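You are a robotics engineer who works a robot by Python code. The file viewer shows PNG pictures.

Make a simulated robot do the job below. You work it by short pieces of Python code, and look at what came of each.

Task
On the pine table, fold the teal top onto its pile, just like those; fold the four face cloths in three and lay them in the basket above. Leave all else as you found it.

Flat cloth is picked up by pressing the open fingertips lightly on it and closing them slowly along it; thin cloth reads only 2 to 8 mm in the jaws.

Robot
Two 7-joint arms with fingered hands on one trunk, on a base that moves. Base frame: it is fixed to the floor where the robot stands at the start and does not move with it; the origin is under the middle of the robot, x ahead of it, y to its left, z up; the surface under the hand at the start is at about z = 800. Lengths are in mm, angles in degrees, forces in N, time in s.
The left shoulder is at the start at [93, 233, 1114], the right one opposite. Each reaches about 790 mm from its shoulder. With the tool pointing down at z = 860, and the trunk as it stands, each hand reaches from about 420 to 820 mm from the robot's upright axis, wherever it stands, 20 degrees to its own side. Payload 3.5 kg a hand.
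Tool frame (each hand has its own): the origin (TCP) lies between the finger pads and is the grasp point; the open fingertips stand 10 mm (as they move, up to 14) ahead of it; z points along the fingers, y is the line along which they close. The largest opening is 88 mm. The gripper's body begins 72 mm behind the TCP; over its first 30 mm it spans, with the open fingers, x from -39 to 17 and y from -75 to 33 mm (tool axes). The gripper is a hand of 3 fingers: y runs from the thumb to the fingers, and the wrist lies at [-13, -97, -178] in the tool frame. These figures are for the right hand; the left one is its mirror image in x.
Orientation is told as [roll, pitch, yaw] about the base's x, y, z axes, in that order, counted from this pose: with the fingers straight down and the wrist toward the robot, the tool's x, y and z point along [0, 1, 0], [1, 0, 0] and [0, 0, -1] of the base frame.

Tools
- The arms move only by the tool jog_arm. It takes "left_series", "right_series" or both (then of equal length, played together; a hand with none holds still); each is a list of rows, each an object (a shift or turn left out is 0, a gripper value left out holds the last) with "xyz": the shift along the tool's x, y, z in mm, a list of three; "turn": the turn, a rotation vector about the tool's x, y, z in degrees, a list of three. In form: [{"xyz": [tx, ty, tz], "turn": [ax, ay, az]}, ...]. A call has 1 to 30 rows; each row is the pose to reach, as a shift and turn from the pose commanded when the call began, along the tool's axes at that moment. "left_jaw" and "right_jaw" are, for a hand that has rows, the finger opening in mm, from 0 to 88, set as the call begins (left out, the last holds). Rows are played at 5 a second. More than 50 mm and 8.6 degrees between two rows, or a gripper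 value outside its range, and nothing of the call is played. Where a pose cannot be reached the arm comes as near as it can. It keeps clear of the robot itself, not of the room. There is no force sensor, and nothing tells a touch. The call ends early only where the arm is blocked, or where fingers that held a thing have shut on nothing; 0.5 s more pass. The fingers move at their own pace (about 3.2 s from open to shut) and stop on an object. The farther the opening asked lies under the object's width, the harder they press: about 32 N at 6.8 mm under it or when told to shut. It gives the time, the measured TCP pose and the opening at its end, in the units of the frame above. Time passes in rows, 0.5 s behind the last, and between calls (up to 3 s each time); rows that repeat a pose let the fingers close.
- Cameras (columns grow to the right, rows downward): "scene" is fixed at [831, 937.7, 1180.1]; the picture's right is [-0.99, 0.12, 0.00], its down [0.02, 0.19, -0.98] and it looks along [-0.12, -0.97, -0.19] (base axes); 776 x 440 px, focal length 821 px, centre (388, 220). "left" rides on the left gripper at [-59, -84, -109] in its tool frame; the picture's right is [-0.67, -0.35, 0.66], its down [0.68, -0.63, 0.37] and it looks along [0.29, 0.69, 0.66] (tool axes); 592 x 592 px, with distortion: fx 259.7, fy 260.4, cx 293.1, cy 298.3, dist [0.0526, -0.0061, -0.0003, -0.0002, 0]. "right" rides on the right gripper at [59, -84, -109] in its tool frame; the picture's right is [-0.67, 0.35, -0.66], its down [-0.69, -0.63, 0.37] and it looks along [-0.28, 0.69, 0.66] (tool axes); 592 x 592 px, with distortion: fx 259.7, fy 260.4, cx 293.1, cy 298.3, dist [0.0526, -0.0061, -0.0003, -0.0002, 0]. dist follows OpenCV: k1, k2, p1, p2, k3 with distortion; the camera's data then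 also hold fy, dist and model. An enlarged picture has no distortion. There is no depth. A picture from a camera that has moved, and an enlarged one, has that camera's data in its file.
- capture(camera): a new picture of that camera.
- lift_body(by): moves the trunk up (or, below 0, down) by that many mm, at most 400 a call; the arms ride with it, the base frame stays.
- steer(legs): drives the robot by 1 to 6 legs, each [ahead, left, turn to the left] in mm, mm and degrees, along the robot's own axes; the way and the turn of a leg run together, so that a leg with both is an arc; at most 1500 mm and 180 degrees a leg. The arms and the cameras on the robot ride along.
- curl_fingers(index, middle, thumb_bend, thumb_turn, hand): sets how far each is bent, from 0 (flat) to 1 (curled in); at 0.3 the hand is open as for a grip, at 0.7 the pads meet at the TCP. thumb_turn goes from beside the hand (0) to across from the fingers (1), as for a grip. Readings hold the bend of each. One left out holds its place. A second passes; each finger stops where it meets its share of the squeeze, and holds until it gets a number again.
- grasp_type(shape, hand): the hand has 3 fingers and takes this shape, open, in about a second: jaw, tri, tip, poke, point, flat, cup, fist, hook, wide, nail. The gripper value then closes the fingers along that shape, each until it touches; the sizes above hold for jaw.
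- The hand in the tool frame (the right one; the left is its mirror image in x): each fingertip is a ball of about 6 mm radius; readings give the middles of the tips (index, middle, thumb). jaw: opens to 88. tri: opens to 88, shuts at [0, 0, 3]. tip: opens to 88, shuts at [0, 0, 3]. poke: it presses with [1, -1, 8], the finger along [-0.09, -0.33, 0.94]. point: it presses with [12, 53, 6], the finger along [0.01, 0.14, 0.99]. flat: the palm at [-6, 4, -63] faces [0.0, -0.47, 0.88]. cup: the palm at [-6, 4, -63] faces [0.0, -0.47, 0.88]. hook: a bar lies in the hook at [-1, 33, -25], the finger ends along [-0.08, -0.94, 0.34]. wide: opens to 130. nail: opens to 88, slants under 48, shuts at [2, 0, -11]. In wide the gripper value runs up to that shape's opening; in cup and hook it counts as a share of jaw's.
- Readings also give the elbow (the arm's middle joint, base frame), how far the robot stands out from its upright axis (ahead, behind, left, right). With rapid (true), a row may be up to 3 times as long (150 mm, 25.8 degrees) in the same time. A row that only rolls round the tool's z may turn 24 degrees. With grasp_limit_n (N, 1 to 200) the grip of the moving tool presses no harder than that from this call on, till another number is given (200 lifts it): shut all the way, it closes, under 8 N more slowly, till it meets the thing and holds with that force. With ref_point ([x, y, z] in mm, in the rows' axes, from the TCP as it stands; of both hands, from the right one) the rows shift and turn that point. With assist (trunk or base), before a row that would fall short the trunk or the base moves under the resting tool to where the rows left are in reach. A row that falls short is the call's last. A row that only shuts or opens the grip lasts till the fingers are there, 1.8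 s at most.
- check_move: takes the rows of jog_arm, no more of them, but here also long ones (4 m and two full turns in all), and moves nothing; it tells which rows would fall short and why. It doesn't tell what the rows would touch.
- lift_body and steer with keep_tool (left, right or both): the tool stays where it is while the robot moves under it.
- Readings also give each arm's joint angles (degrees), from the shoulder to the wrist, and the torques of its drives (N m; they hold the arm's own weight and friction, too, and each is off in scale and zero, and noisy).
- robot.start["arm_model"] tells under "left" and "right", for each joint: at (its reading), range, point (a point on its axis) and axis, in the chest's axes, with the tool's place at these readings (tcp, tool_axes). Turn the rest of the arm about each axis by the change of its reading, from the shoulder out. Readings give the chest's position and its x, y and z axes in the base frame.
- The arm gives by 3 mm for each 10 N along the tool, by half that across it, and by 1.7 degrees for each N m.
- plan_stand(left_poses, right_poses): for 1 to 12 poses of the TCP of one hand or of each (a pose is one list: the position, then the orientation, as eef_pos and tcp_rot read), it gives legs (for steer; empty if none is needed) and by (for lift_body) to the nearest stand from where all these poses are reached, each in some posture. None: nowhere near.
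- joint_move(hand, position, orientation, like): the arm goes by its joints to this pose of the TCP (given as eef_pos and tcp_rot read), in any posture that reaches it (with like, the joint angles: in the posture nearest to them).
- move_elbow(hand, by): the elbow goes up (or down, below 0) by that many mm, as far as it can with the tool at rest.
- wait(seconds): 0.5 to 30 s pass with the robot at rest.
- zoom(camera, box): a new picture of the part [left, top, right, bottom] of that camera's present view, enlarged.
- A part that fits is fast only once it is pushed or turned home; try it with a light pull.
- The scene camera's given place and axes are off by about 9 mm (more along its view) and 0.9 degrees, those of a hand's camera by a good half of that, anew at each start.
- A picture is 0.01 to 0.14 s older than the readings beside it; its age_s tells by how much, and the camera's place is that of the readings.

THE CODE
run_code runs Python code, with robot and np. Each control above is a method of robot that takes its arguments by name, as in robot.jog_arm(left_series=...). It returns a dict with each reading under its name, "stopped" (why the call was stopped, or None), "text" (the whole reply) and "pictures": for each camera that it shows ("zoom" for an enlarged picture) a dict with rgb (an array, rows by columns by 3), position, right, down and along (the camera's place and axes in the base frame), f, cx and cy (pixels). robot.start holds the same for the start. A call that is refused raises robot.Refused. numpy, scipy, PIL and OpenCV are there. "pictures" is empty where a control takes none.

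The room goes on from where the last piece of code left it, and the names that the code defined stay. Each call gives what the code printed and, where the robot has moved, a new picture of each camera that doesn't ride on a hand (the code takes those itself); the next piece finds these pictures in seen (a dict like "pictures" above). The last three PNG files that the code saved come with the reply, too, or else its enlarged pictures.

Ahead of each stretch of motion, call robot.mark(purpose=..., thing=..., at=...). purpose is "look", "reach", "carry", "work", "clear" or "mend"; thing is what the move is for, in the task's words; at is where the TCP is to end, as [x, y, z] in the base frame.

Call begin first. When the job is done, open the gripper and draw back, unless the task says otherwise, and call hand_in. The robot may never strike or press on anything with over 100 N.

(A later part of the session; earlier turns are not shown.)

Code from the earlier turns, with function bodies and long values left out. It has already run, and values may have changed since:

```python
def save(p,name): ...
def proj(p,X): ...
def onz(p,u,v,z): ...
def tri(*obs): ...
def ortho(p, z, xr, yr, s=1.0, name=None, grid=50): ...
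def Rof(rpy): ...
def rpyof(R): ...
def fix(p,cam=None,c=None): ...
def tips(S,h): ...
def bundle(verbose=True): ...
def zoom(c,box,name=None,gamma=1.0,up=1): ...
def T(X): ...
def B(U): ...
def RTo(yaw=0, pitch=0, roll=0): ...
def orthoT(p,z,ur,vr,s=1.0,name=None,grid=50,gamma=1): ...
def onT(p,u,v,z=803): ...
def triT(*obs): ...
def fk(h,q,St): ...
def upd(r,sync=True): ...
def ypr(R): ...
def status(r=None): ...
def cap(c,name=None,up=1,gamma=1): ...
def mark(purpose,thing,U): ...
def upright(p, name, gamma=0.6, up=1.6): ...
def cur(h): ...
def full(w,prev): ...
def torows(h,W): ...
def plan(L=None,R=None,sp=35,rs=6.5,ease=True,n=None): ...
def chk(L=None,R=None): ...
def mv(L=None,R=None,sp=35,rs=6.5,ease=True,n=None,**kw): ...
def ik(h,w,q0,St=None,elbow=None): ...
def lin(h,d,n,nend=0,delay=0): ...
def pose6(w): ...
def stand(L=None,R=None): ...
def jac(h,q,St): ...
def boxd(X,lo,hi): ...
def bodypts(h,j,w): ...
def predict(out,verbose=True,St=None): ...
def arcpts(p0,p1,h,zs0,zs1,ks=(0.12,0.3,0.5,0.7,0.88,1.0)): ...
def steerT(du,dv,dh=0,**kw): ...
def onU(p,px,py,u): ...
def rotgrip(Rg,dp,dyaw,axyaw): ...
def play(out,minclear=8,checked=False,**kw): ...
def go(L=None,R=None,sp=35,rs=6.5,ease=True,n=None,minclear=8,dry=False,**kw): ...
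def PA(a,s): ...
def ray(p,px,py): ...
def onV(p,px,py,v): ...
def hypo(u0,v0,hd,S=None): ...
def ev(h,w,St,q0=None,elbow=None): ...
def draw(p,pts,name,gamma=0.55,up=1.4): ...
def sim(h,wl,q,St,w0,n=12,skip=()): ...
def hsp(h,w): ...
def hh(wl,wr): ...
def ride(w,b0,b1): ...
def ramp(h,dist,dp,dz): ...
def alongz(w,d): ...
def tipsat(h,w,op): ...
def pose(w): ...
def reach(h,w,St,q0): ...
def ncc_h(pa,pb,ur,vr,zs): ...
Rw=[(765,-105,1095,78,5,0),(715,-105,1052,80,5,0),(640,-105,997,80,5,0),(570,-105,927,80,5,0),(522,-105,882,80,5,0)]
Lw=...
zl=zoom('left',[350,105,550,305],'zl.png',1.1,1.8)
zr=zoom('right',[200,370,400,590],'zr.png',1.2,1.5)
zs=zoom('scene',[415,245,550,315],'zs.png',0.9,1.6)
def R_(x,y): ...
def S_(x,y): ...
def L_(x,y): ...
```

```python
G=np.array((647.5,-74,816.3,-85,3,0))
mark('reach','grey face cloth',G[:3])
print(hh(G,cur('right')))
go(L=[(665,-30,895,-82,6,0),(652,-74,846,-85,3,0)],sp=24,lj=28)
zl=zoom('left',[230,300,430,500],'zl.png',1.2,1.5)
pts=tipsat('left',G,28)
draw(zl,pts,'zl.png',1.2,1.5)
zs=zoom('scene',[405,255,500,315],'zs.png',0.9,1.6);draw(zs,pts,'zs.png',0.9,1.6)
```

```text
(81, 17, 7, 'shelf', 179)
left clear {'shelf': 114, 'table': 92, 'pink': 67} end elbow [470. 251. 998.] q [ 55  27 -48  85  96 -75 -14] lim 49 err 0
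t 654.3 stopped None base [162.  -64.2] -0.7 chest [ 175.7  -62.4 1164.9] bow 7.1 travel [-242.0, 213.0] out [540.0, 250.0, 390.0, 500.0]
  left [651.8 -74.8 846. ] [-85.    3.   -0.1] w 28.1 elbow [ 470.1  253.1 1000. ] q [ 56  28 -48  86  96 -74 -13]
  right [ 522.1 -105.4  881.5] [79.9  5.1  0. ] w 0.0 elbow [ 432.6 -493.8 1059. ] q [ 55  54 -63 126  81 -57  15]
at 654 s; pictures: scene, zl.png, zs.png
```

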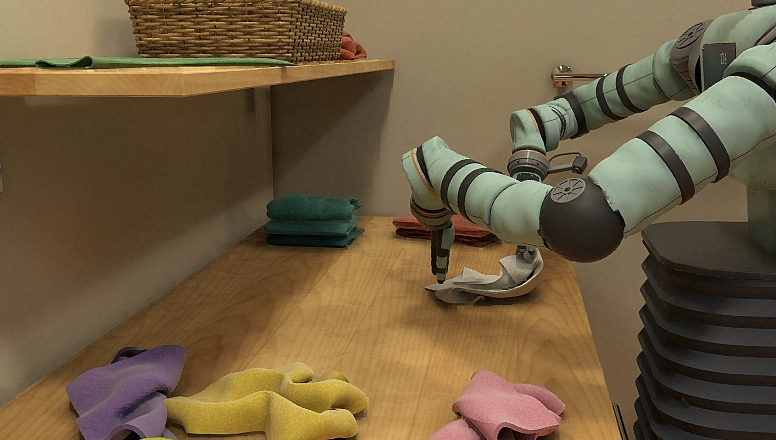

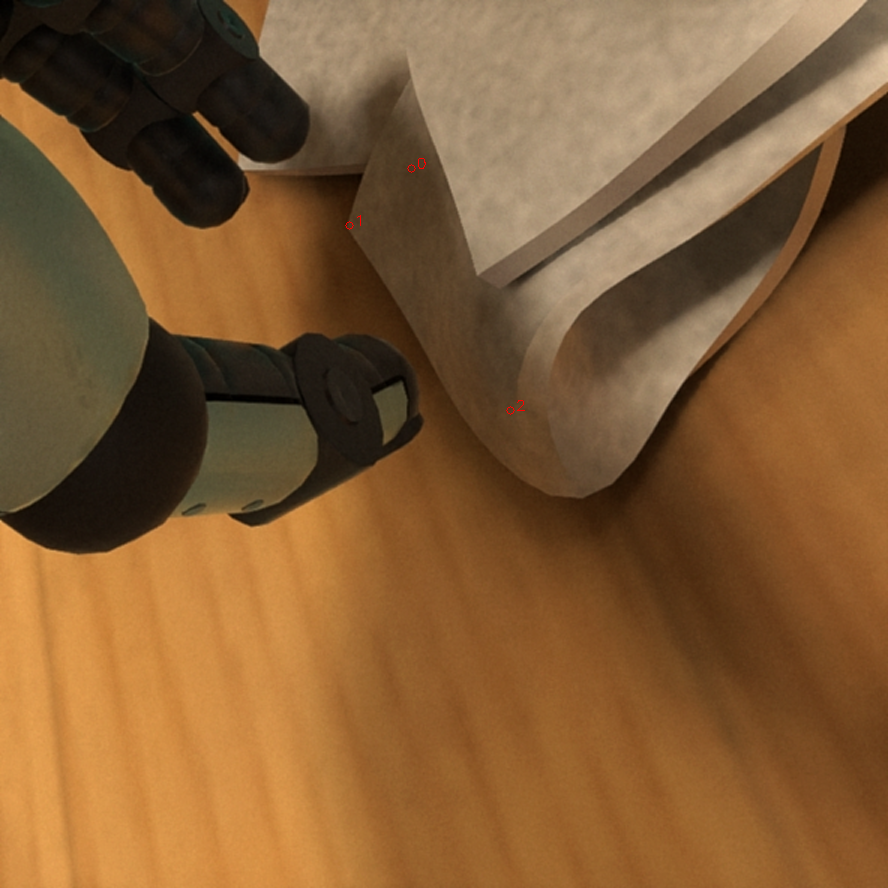

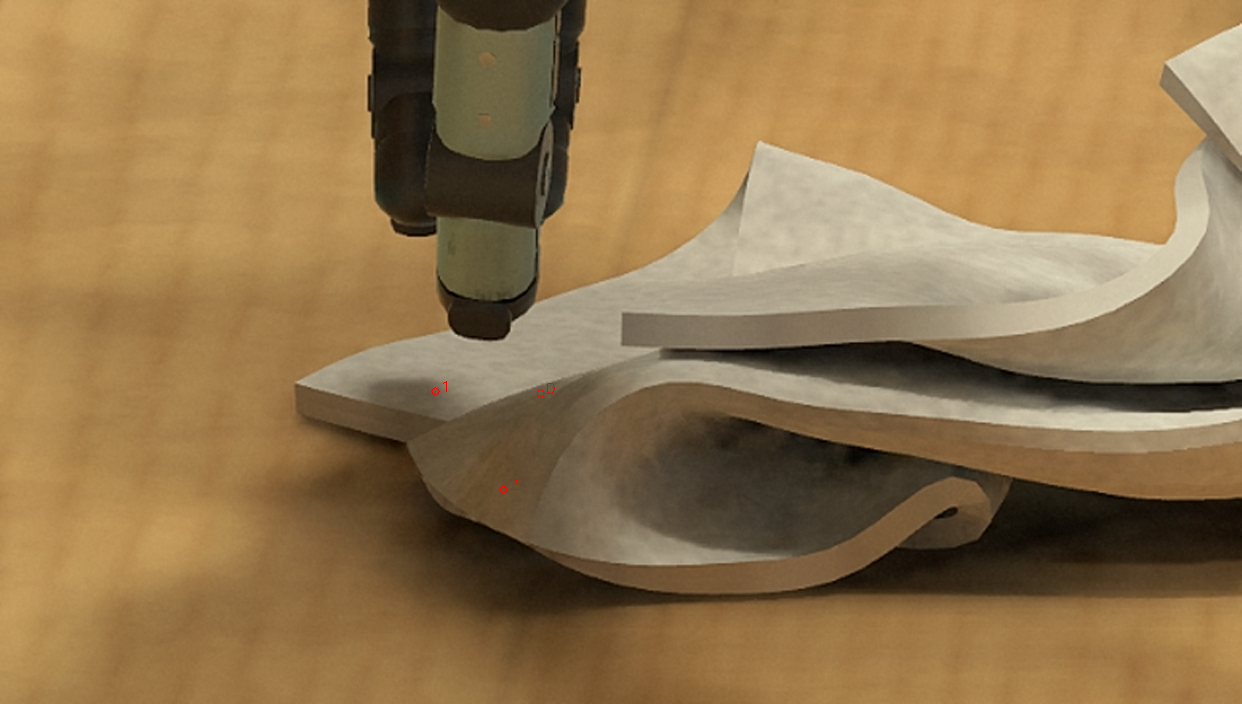

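```python
go(L=[(646.5,-73,814.5,-85,3,0)],sp=9,quiet=True)
play({'left':lin('left',[0,0,-1.5,0,0],6,2)},lj=0,lim=18,quiet=True)
mark('work','grey face cloth',(660,-30,860))
go(L=[(660,-45,850,-82,5,0)],sp=14)
zl=zoom('left',[230,230,500,500],'zl.png',1.2,1.5)
zs=zoom('scene',[405,235,550,325],'zs.png',0.9,1.6)
```

```text
left clear {'table': 61, 'pink': 55} end elbow [460. 249. 984.] q [ 53  26 -49  83  93 -72 -17] lim 49 err 0
left clear {'table': 67, 'pink': 58} end elbow [460. 276. 998.] q [ 53  31 -45  87  97 -73 -15] lim 50 err 0
t 660.3 stopped None base [162.  -64.2] -0.7 chest [ 175.7  -62.2 1165.1] bow 7.1 travel [-242.0, 213.0] out [540.0, 250.0, 410.0, 500.0]
  left [659.7 -45.2 849.7] [-82.1   4.7  -0.2] w 0.0 elbow [458.7 275.9 997. ] q [ 52  31 -45  88  97 -74 -14]
  right [ 522.1 -105.3  881.5] [79.9  5.1  0. ] w 0.0 elbow [ 432.6 -493.8 1059. ] q [ 55  54 -63 126  81 -57  14]
at 660 s; pictures: scene, zl.png, zs.png
```

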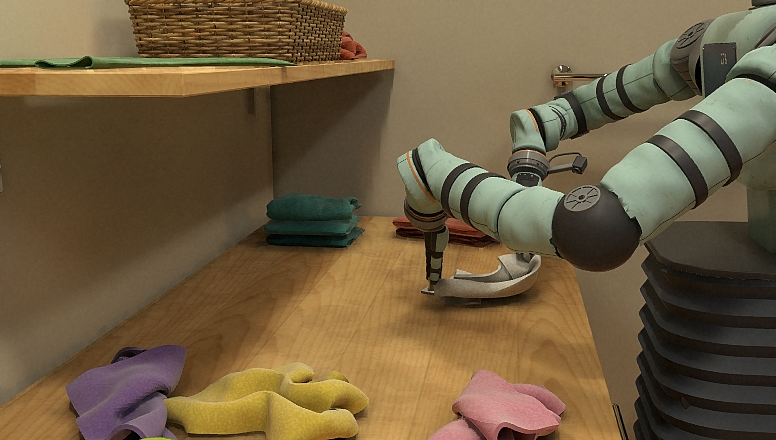

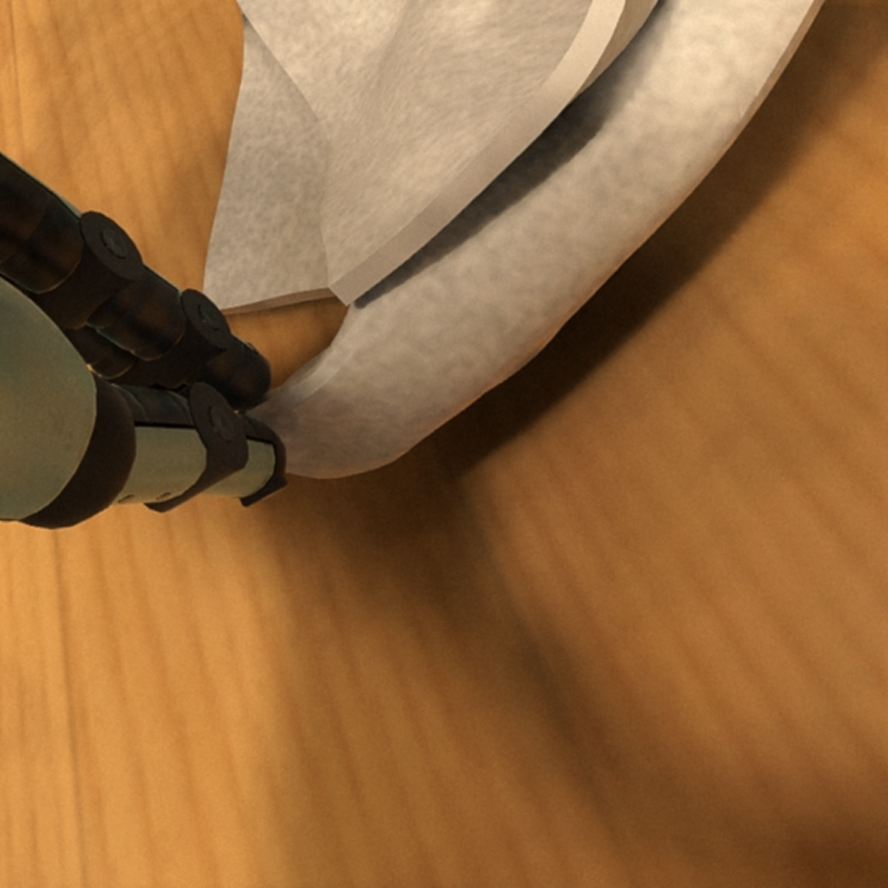

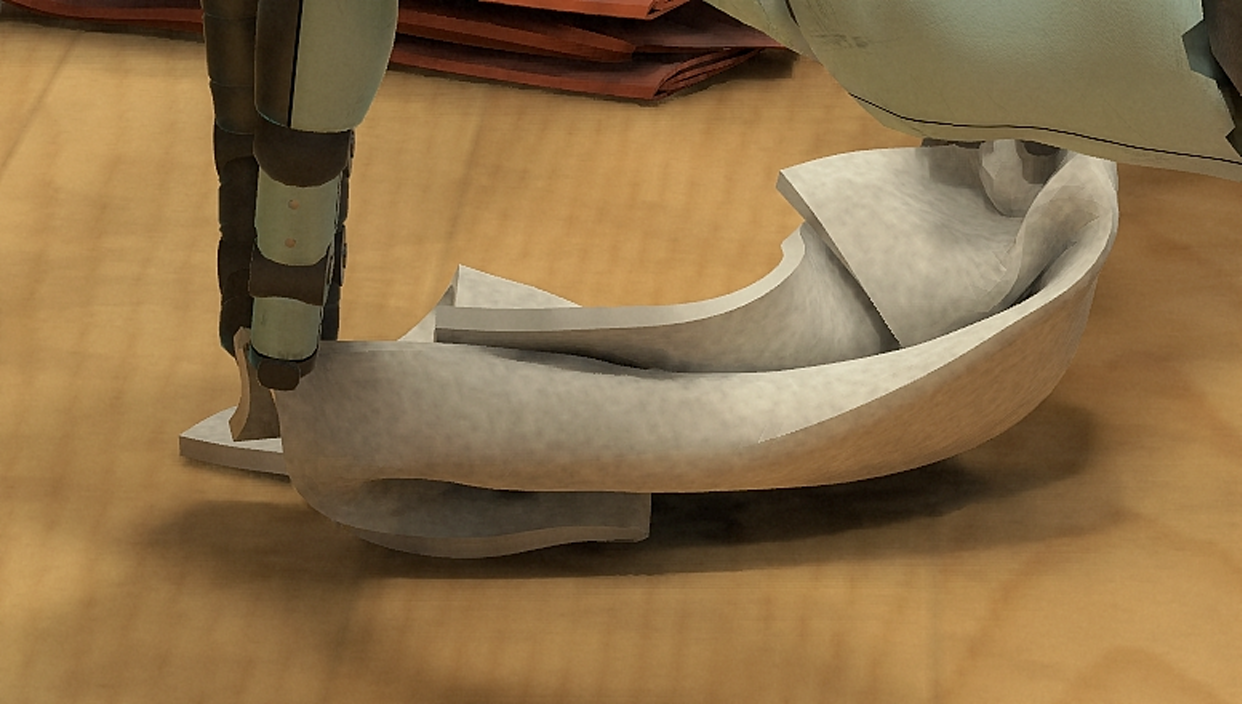

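```python
Lw=[(685,-5,915,-62,8,0),(725,38,1000,-35,10,0),(750,55,1060,-8,10,0)]
Rw=[(570,-135,915,66,6,0),(670,-150,975,38,8,0),(750,-150,1028,8,10,0)]
for a,b in zip(Lw,Rw): print(hh(a,b),np.linalg.norm(np.subtract(a[:3],b[:3])).round())
mark('work','grey face cloth',Rw[-1][:3])
go(L=Lw,R=Rw,sp=28,rs=6)
zs=zoom('scene',[270,70,500,330],'zs.png',0.9,1.6)
pl=cap('left','l.png',1.5,0.9);pr=cap('right','r.png',1.5,0.9)
```

```text
(117, 2, 7, 'shelf', 143) 174.0
(146, 2, 2, 'shelf', 96) 197.0
(79, 17, 17, 'shelf', 49) 207.0
left clear {'shelf': 33, 'table': 110, 'pink': 70, 'bfront': 52, 'bleft': 52} end elbow [ 494.  315. 1108.] q [  70   45  -40  104   74 -103   83] lim 38 err 0
right clear {'rail': 61, 'shelf': 51, 'bfront': 73} end elbow [ 500. -433. 1138.] q [ 78  47 -56 103  71 -92  90] lim 18 err 0
t 663.8 stopped None base [162.  -64.2] -0.7 chest [ 176.2  -61.8 1165.9] bow 7.1 travel [-242.0, 213.0] out [620.0, 250.0, 450.0, 440.0]
  left [ 750.5   54.8 1060. ] [-8.2 10.2 -0.1] w 0.0 elbow [ 492.3  316.1 1109. ] q [  70   45  -40  105   74 -103   84]
  right [ 750.5 -149.9 1028.3] [ 8.1 10.3  0.1] w 0.0 elbow [ 498.6 -435.5 1140. ] q [ 78  47 -56 104  70 -92  90]
at 665 s; pictures: scene, zs.png, l.png, r.png
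```

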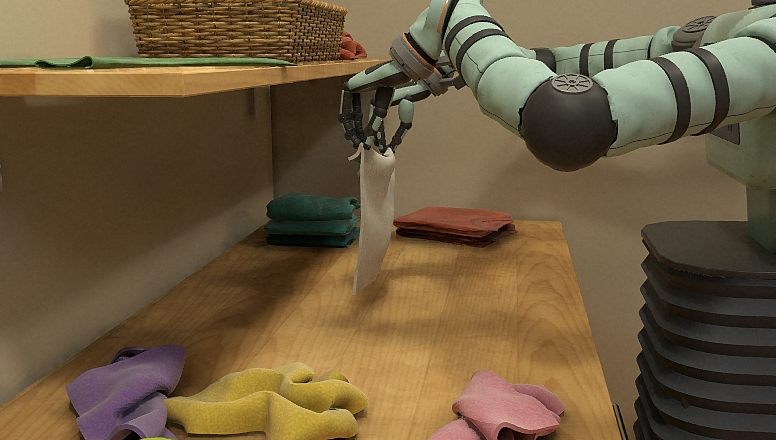

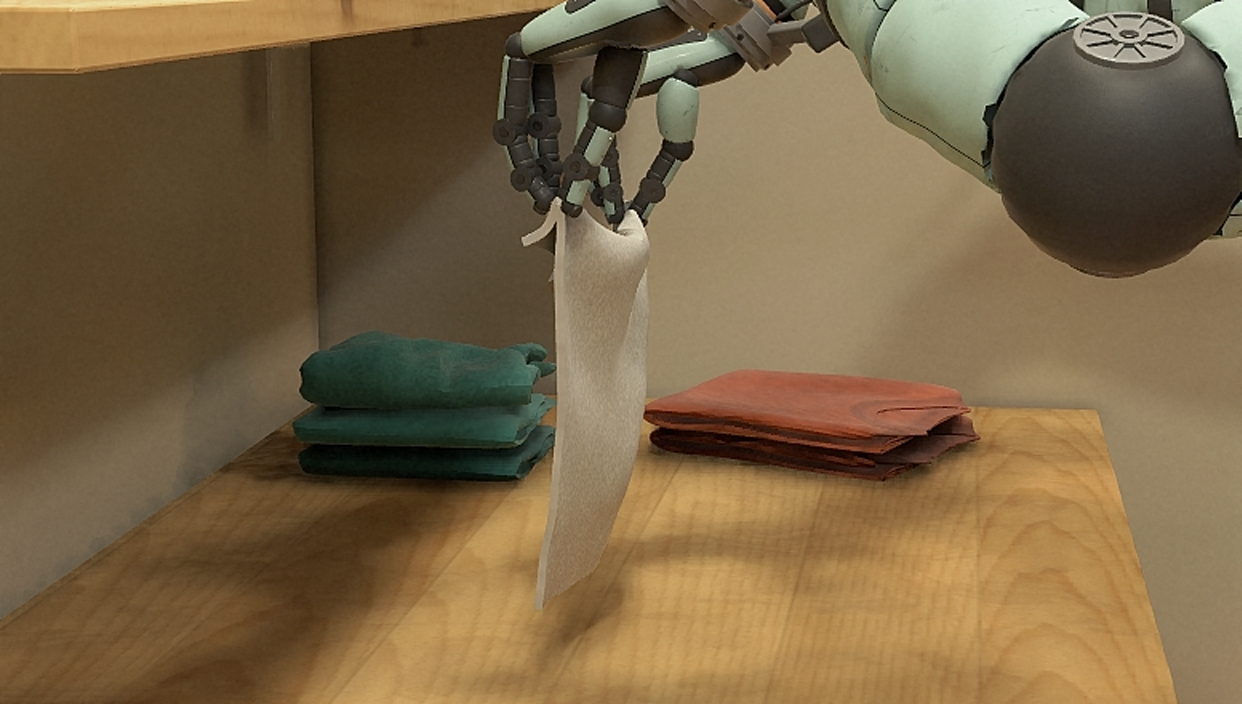

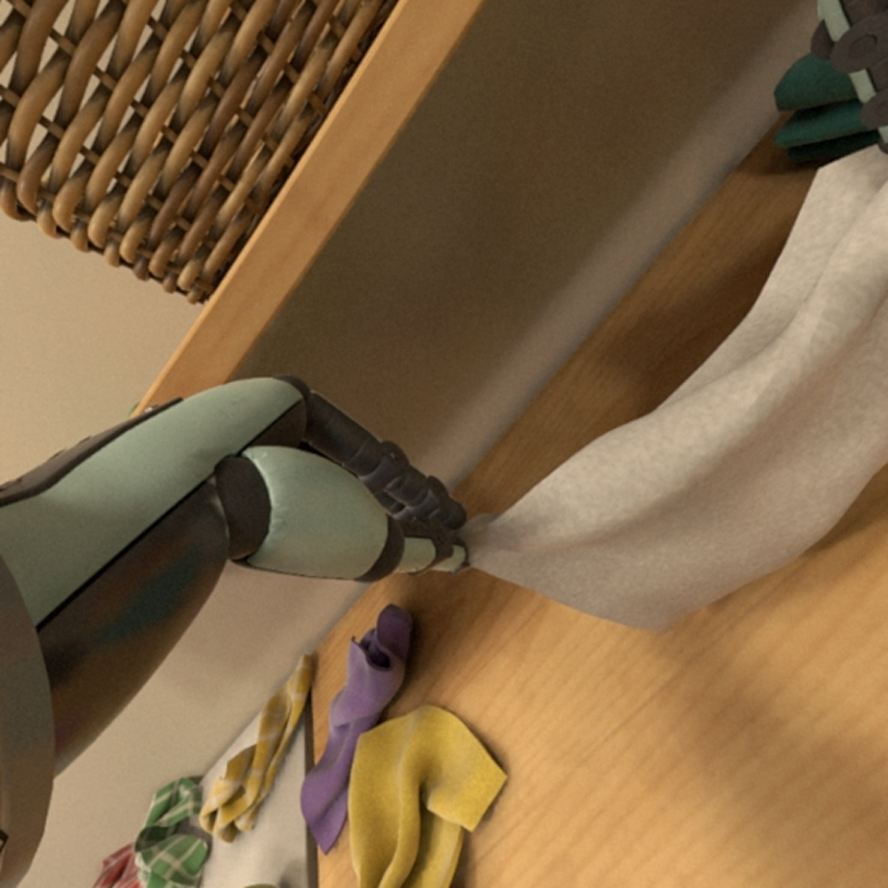

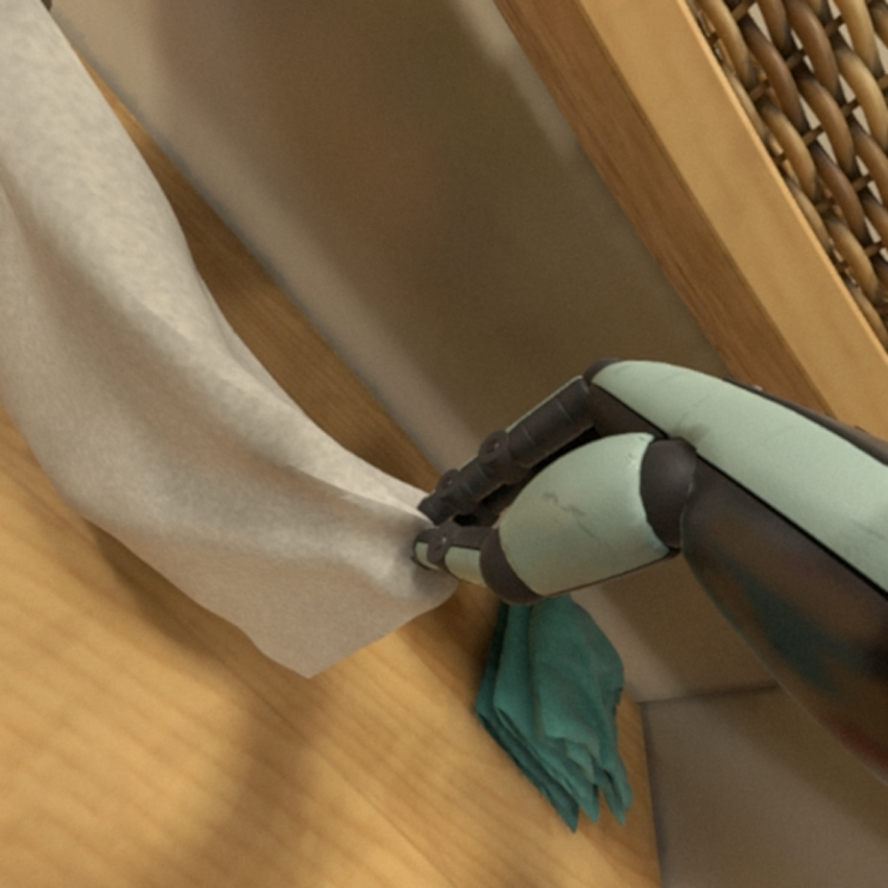

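```python
print('B',triT((zs,540/1.6,608/1.6),(pl,660/1.5,630/1.5)))
print('C',[onU(pr,309/1.5,678/1.5,u) for u in (745,752,760)],[onV(zs,636/1.6,470/1.6,v) for v in (-160,-175)])
print('mid',triT((zs,593/1.6,570/1.6),(pl,810/1.5,548/1.5)))
```

```text
B (array([761.1,  50.2, 842.9]), [1.1, 1.1])
C [array([ 745. , -192.2,  883.7]), array([ 752. , -198.2,  867.9]), array([ 760. , -205. ,  849.7])] [array([ 740.8, -160. ,  867.4]), array([ 743. , -175. ,  863.8])]
mid (array([747. , -49.8, 834.7]), [2.0, 2.0])
at 665 s; pictures: none, as the robot has not moved
```

```python
Lw=[(764,57,1024,-8,12,0),(730,57,992,-8,16,0),(665,57,945,-8,18,0),(610,57,898,-8,14,0),(586,57,875,-8,6,0),(620,57,862,-8,-4,0),(654,57,828,-8,-14,0)]
Rw=[(764,-151,980,8,12,0),(730,-151,947,8,16,0),(665,-151,898,8,18,0),(612,-151,853,8,14,0),(590,-151,832,8,8,0),(598,-151,829,8,0,0),(608,-151,827,8,-6,0)]
print([hh(a,b)[0] for a,b in zip(Lw,Rw)])
mark('work','grey face cloth',Lw[-1][:3])
go(L=Lw,R=Rw,sp=[20,20,22,22,18,14,14],rs=5)
zs=zoom('scene',[350,240,530,350],'zs.png',0.9,1.6)
pl=cap('left');pr=cap('right')
orthoT(pr,810,(520,800),(-230,110),3,'o2.png',gamma=1.2)
orthoT(pl,810,(520,800),(-230,110),3,'o1.png',gamma=1.2)
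```

```text
[86, 88, 90, 88, 85, 82, 85]
left clear {'shelf': 31, 'table': 62, 'pink': 76, 'bfront': 52, 'bleft': 52} end elbow [ 443.  313. 1001.] q [  50   38  -49  102   70 -101   83] lim 11 err 0
right clear {'shelf': 57, 'table': 68, 'bfront': 79} end elbow [ 449. -449. 1026.] q [ 54  43 -65 115  60 -96 102] lim 18 err 0
t 669.7 stopped None base [162.  -64.2] -0.7 chest [ 175.7  -61.8 1164.8] bow 7.1 travel [-242.0, 213.0] out [540.0, 250.0, 450.0, 450.0]
  left [654.   56.5 828. ] [ -7.9 -13.9  -0.2] w 0.0 elbow [439.5 312.2 998.1] q [  49   38  -48  103   70 -102   84]
  right [ 608.1 -150.7  827.1] [ 8.2 -6.1  0. ] w 0.0 elbow [ 447.5 -449.4 1022. ] q [ 54  43 -64 116  60 -98 102]
at 670 s; pictures: scene, zs.png, o2.png, o1.png
```

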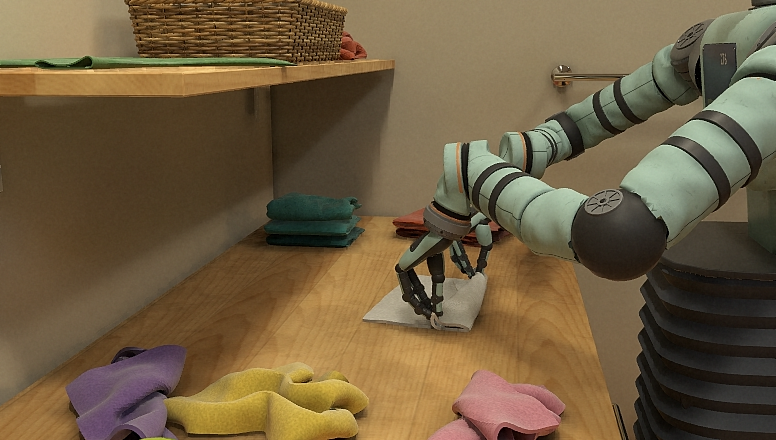

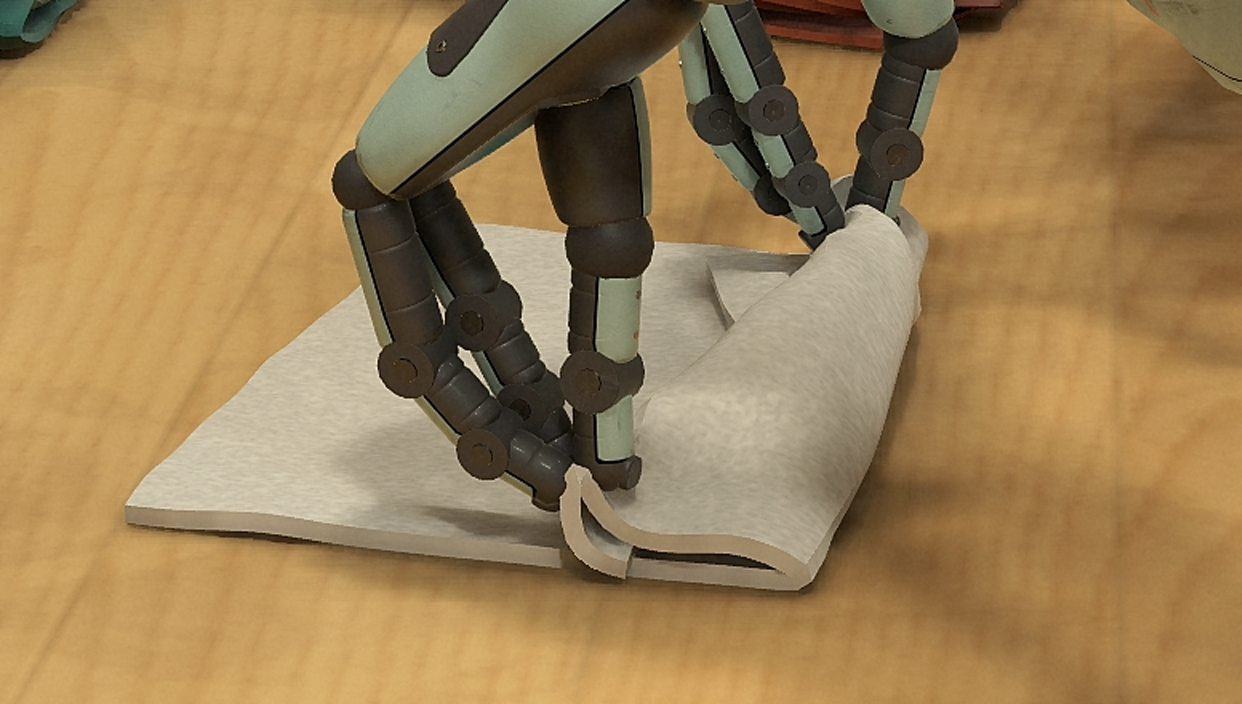

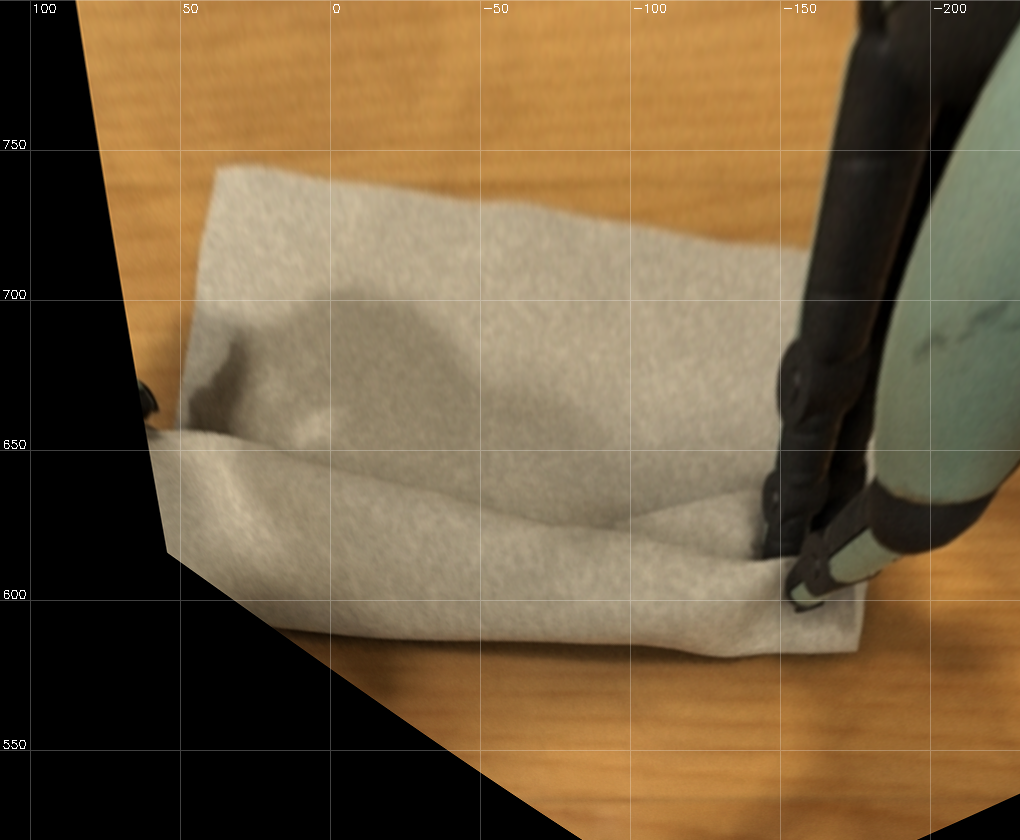

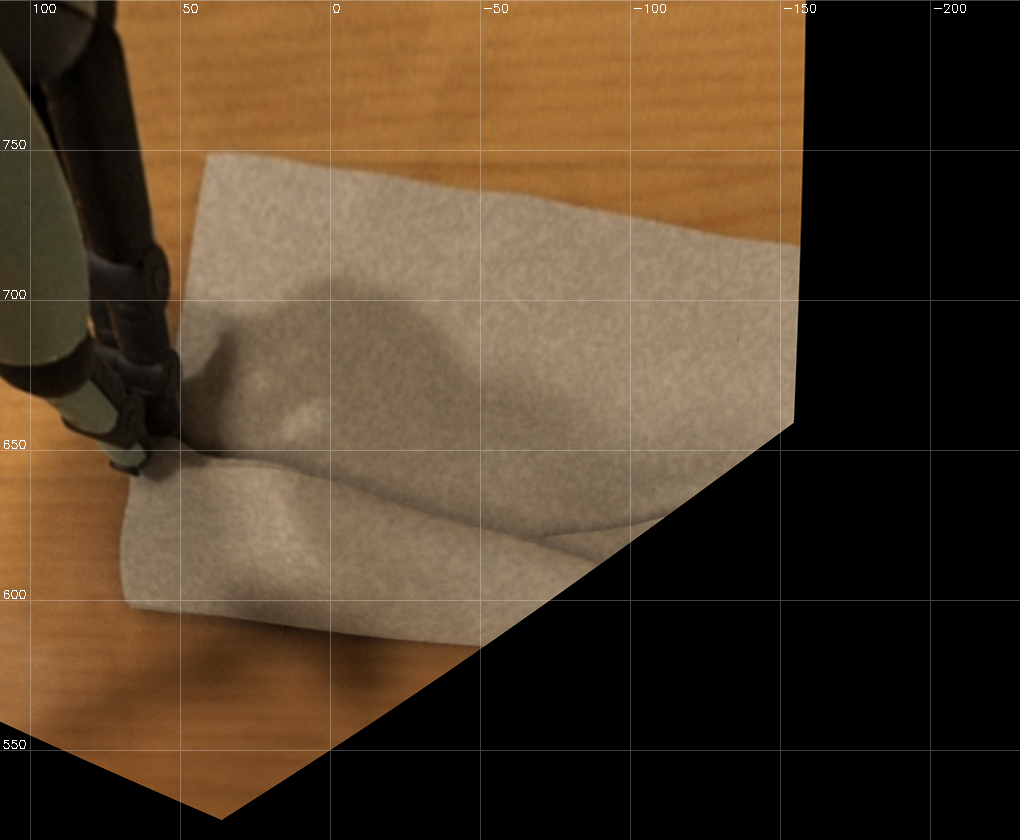

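```python
go(L=[(655,56,856,-8,8,0),(675,55,850,-8,24,0),(670,55,829,-8,24,0)],R=[(612,-147,856,8,6,0),(604,-146,846,8,14,0),(589,-145,828,8,16,0)],sp=12,rs=6,quiet=True)
zs0=zoom('scene',[350,240,530,350],'zs0.png',0.9,1.6)
pl=cap('left');pr=cap('right')
orthoT(pr,810,(520,800),(-230,110),3,'o2.png',gamma=1.2)
orthoT(pl,810,(520,800),(-230,110),3,'o1.png',gamma=1.2)
```

```text
left clear {'table': 72, 'pink': 56} end elbow [374. 342. 957.] q [ 34  41 -53 114  11 -75  91] lim 26 err 0
right clear {'table': 77} end elbow [ 409. -461.  987.] q [ 44  43 -71 126  25 -97 112] lim 18 err 0
at 672 s; pictures: scene, zs0.png, o2.png, o1.png
```

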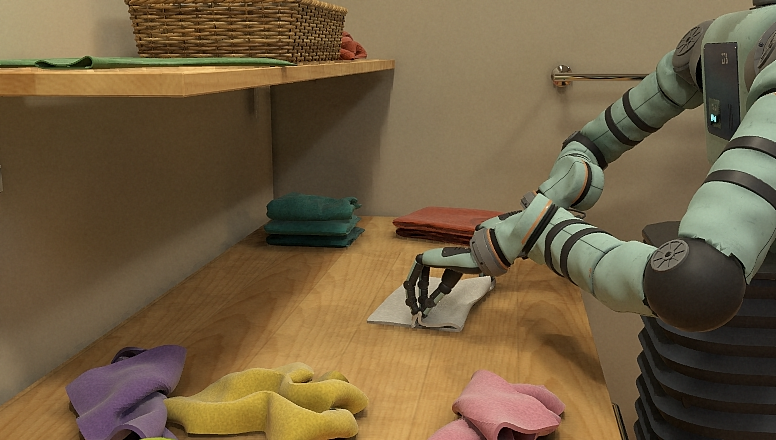

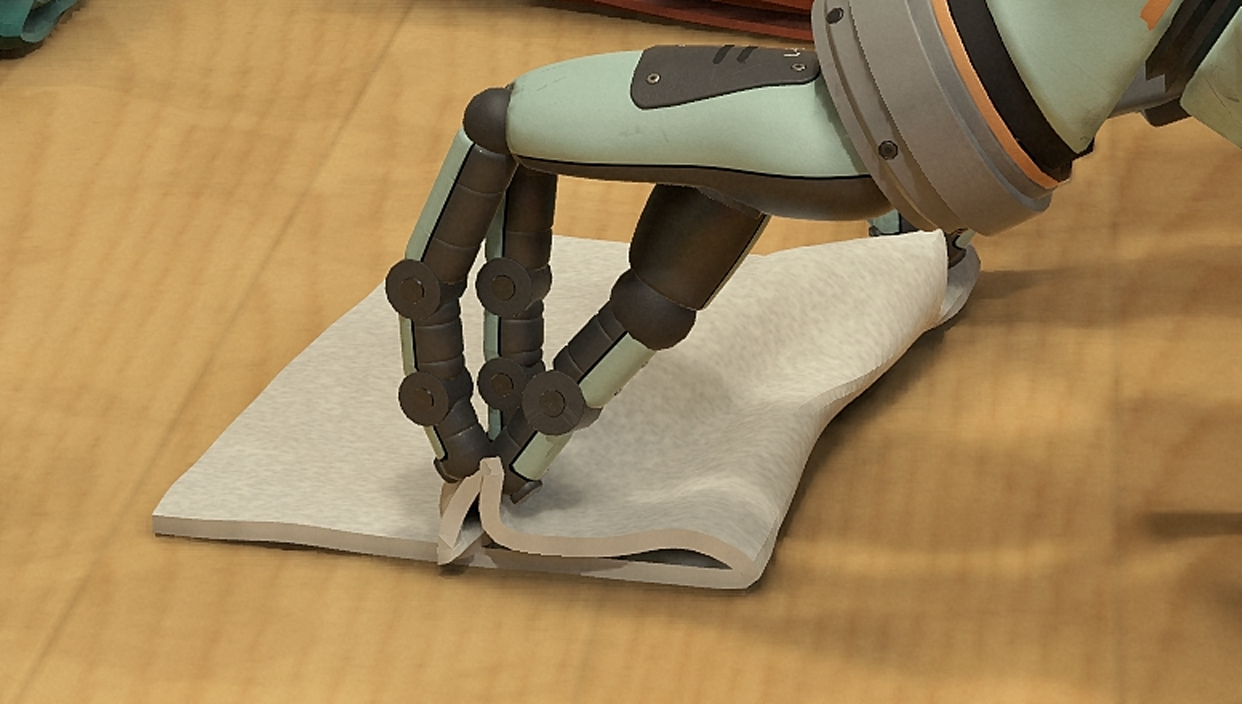

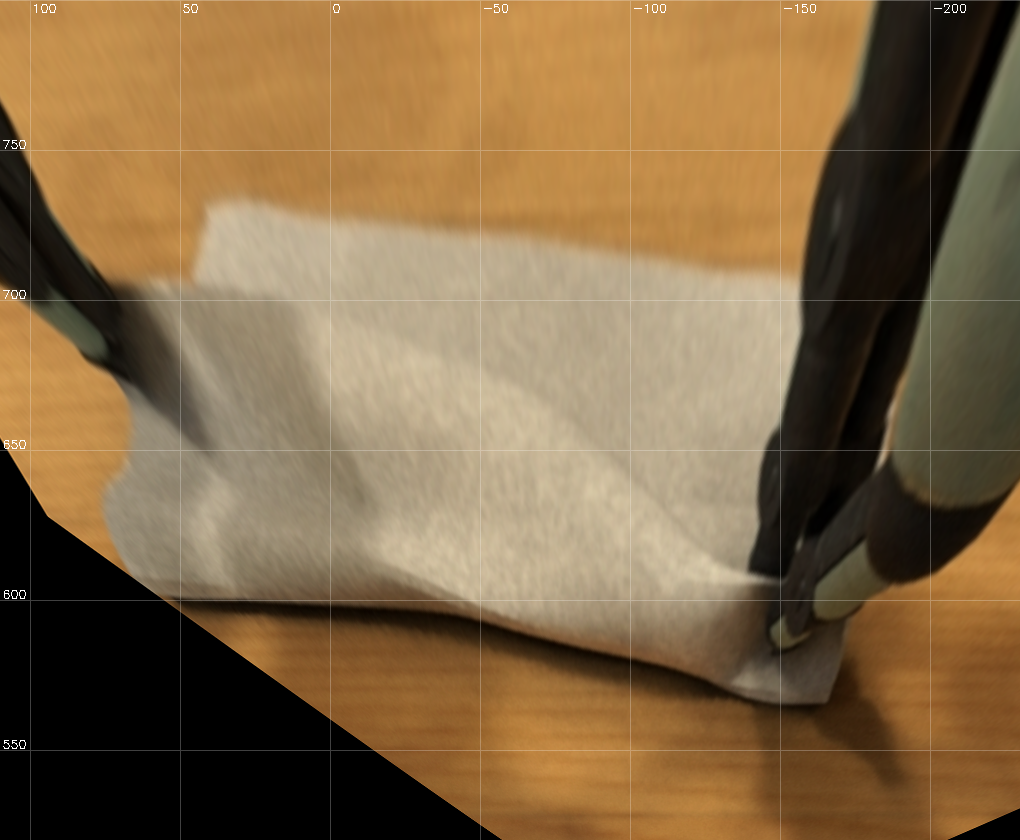

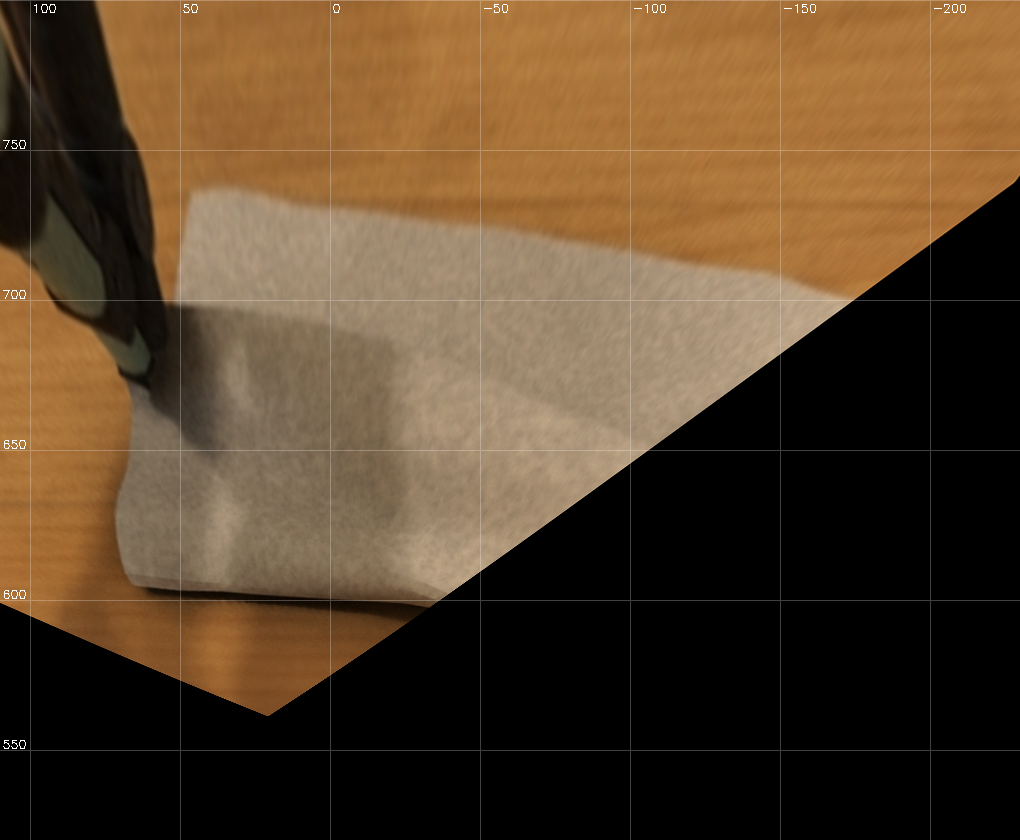

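```python
mark('clear','grey face cloth',(600,-140,880))
go(L=[(679,54,831,-8,18,0)],R=[(597,-146,831,8,10,0)],n=5,lj=26,rj=30,quiet=True)
go(L=[(678,52,860,-10,12,0),(625,35,895,-15,5,0)],R=[(598,-146,860,6,6,0),(590,-140,895,0,5,0)],sp=20,lj=40,rj=40)
zs=zoom('scene',[350,250,530,350],'zs.png',0.9,1.6)
pl=cap('left');pr=cap('right')
orthoT(pr,810,(520,800),(-230,110),3,'o2.png',gamma=1.4)
orthoT(pl,810,(520,800),(-230,110),3,'o1.png',gamma=1.4)
```

```text
left clear {'table': 74, 'pink': 56} end elbow [392. 336. 968.] q [ 38  41 -52 112  23 -78  88] lim 30 err 0
right clear {'table': 80} end elbow [ 421. -458. 1000.] q [ 47  43 -68 124  36 -97 109] lim 18 err 0
left clear {'table': 96, 'pink': 71} end elbow [ 426.  341. 1005.] q [ 47  44 -49 124  56 -99  89] lim 19 err 0
right clear {'table': 94, 'rust': 117} end elbow [ 450. -434. 1012.] q [  53   39  -60  128   62 -123  124] lim 15 err 0
t 675.5 stopped None base [162.  -64.2] -0.7 chest [ 175.4  -61.9 1164.7] bow 7.1 travel [-242.0, 213.0] out [510.0, 250.0, 480.0, 440.0]
  left [625.   34.8 894.8] [-14.9   5.1  -0.2] w 39.1 elbow [ 425.1  342.4 1006. ] q [ 47  45 -49 125  56 -99  89]
  right [ 590.1 -140.5  894.9] [-0.1  5.   0.3] w 38.9 elbow [ 449.9 -435.3 1011. ] q [  53   39  -60  129   62 -124  124]
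at 676 s; pictures: scene, zs.png, o2.png, o1.png
```

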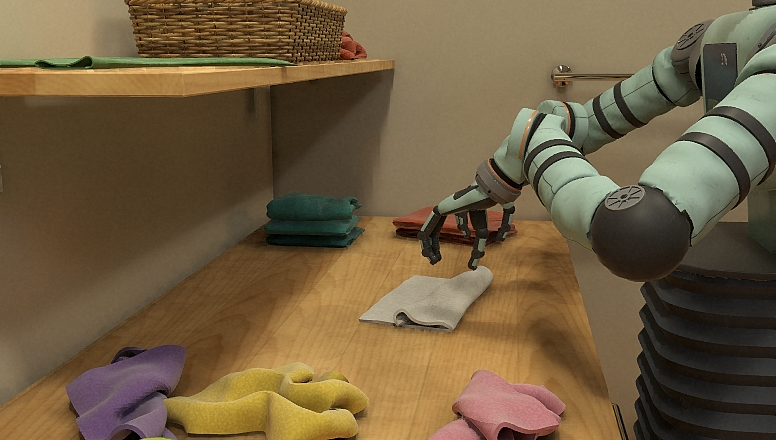

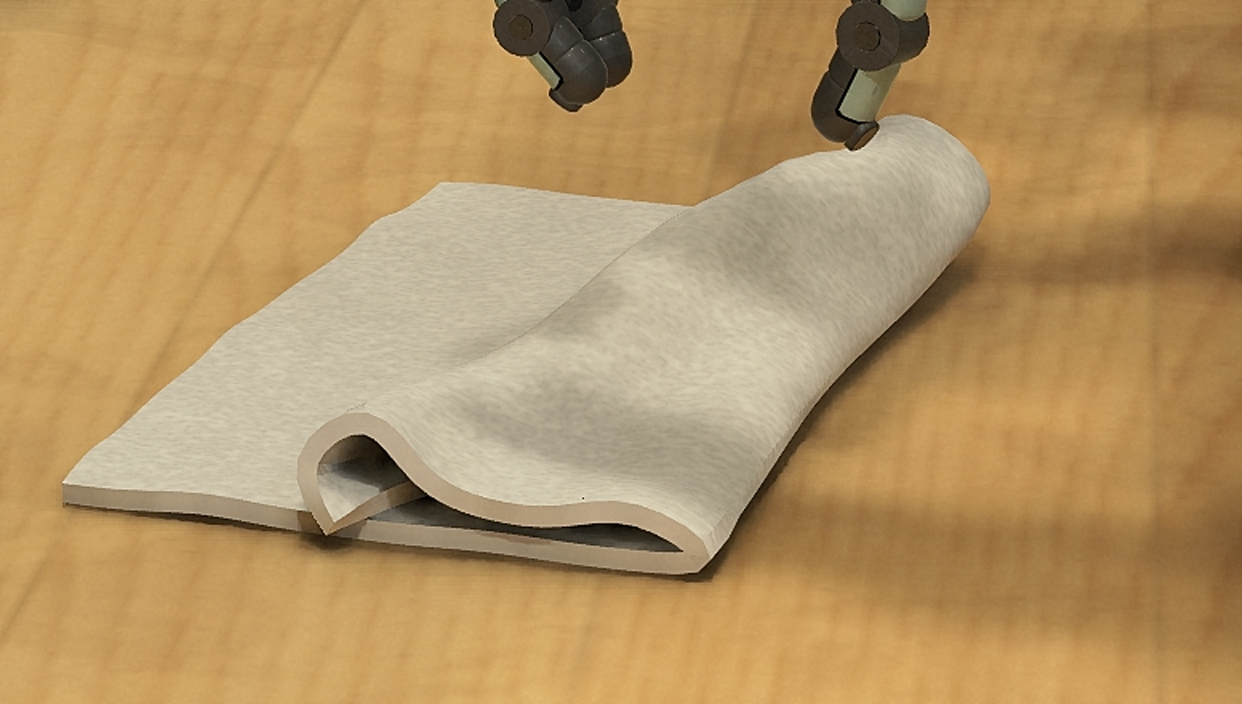

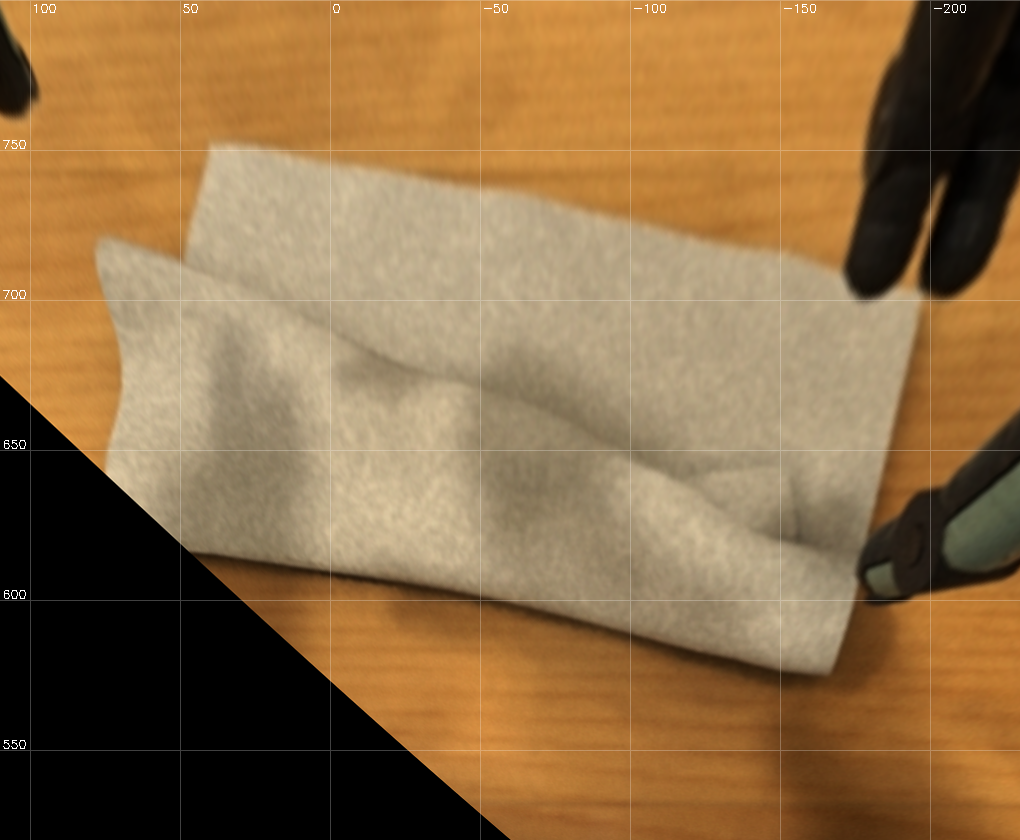

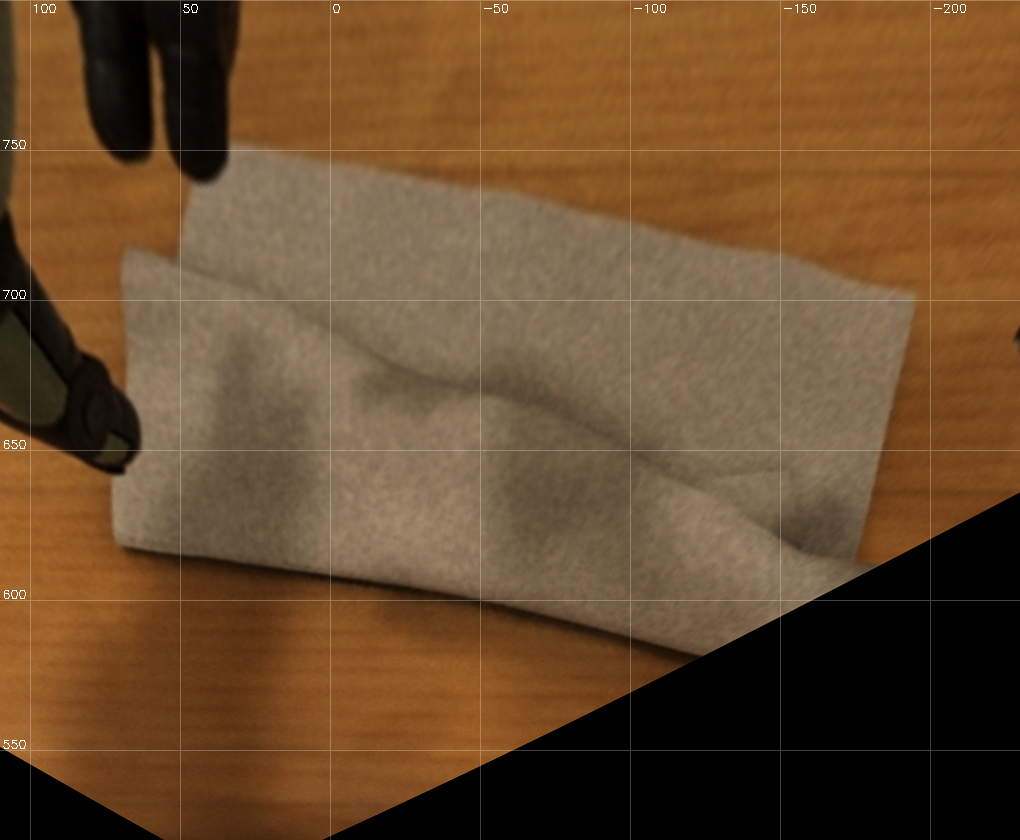

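```python
print(onV(zs,905/1.6,116/1.6,-165),onV(zs,990/1.6,200/1.6,-165),onV(zs,790/1.6,160/1.6,-125),onV(zs,700/1.6,205/1.6,-85))
print(onV(zs,712/1.6,560/1.6,70),onV(zs,330/1.6,533/1.6,66),onV(zs,360/1.6,412/1.6,68),onV(zs,620/1.6,500/1.6,70))
zr=zoom('right',[60,350,300,590],'zr.png',1.4,1.5)
zl=zoom('left',[430,60,590,220],'zl.png',1.1,1.5)
```

```text
[ 592.5 -165.   834.7] [ 572.1 -165.   815.1] [ 617.2 -125.   833.7] [634.9 -85.  833.4]
[620.6  70.  804.6] [697.3  66.  804.7] [691.1  68.  831. ] [638.9  70.  816. ]
at 676 s; pictures: zr.png, zl.png
```

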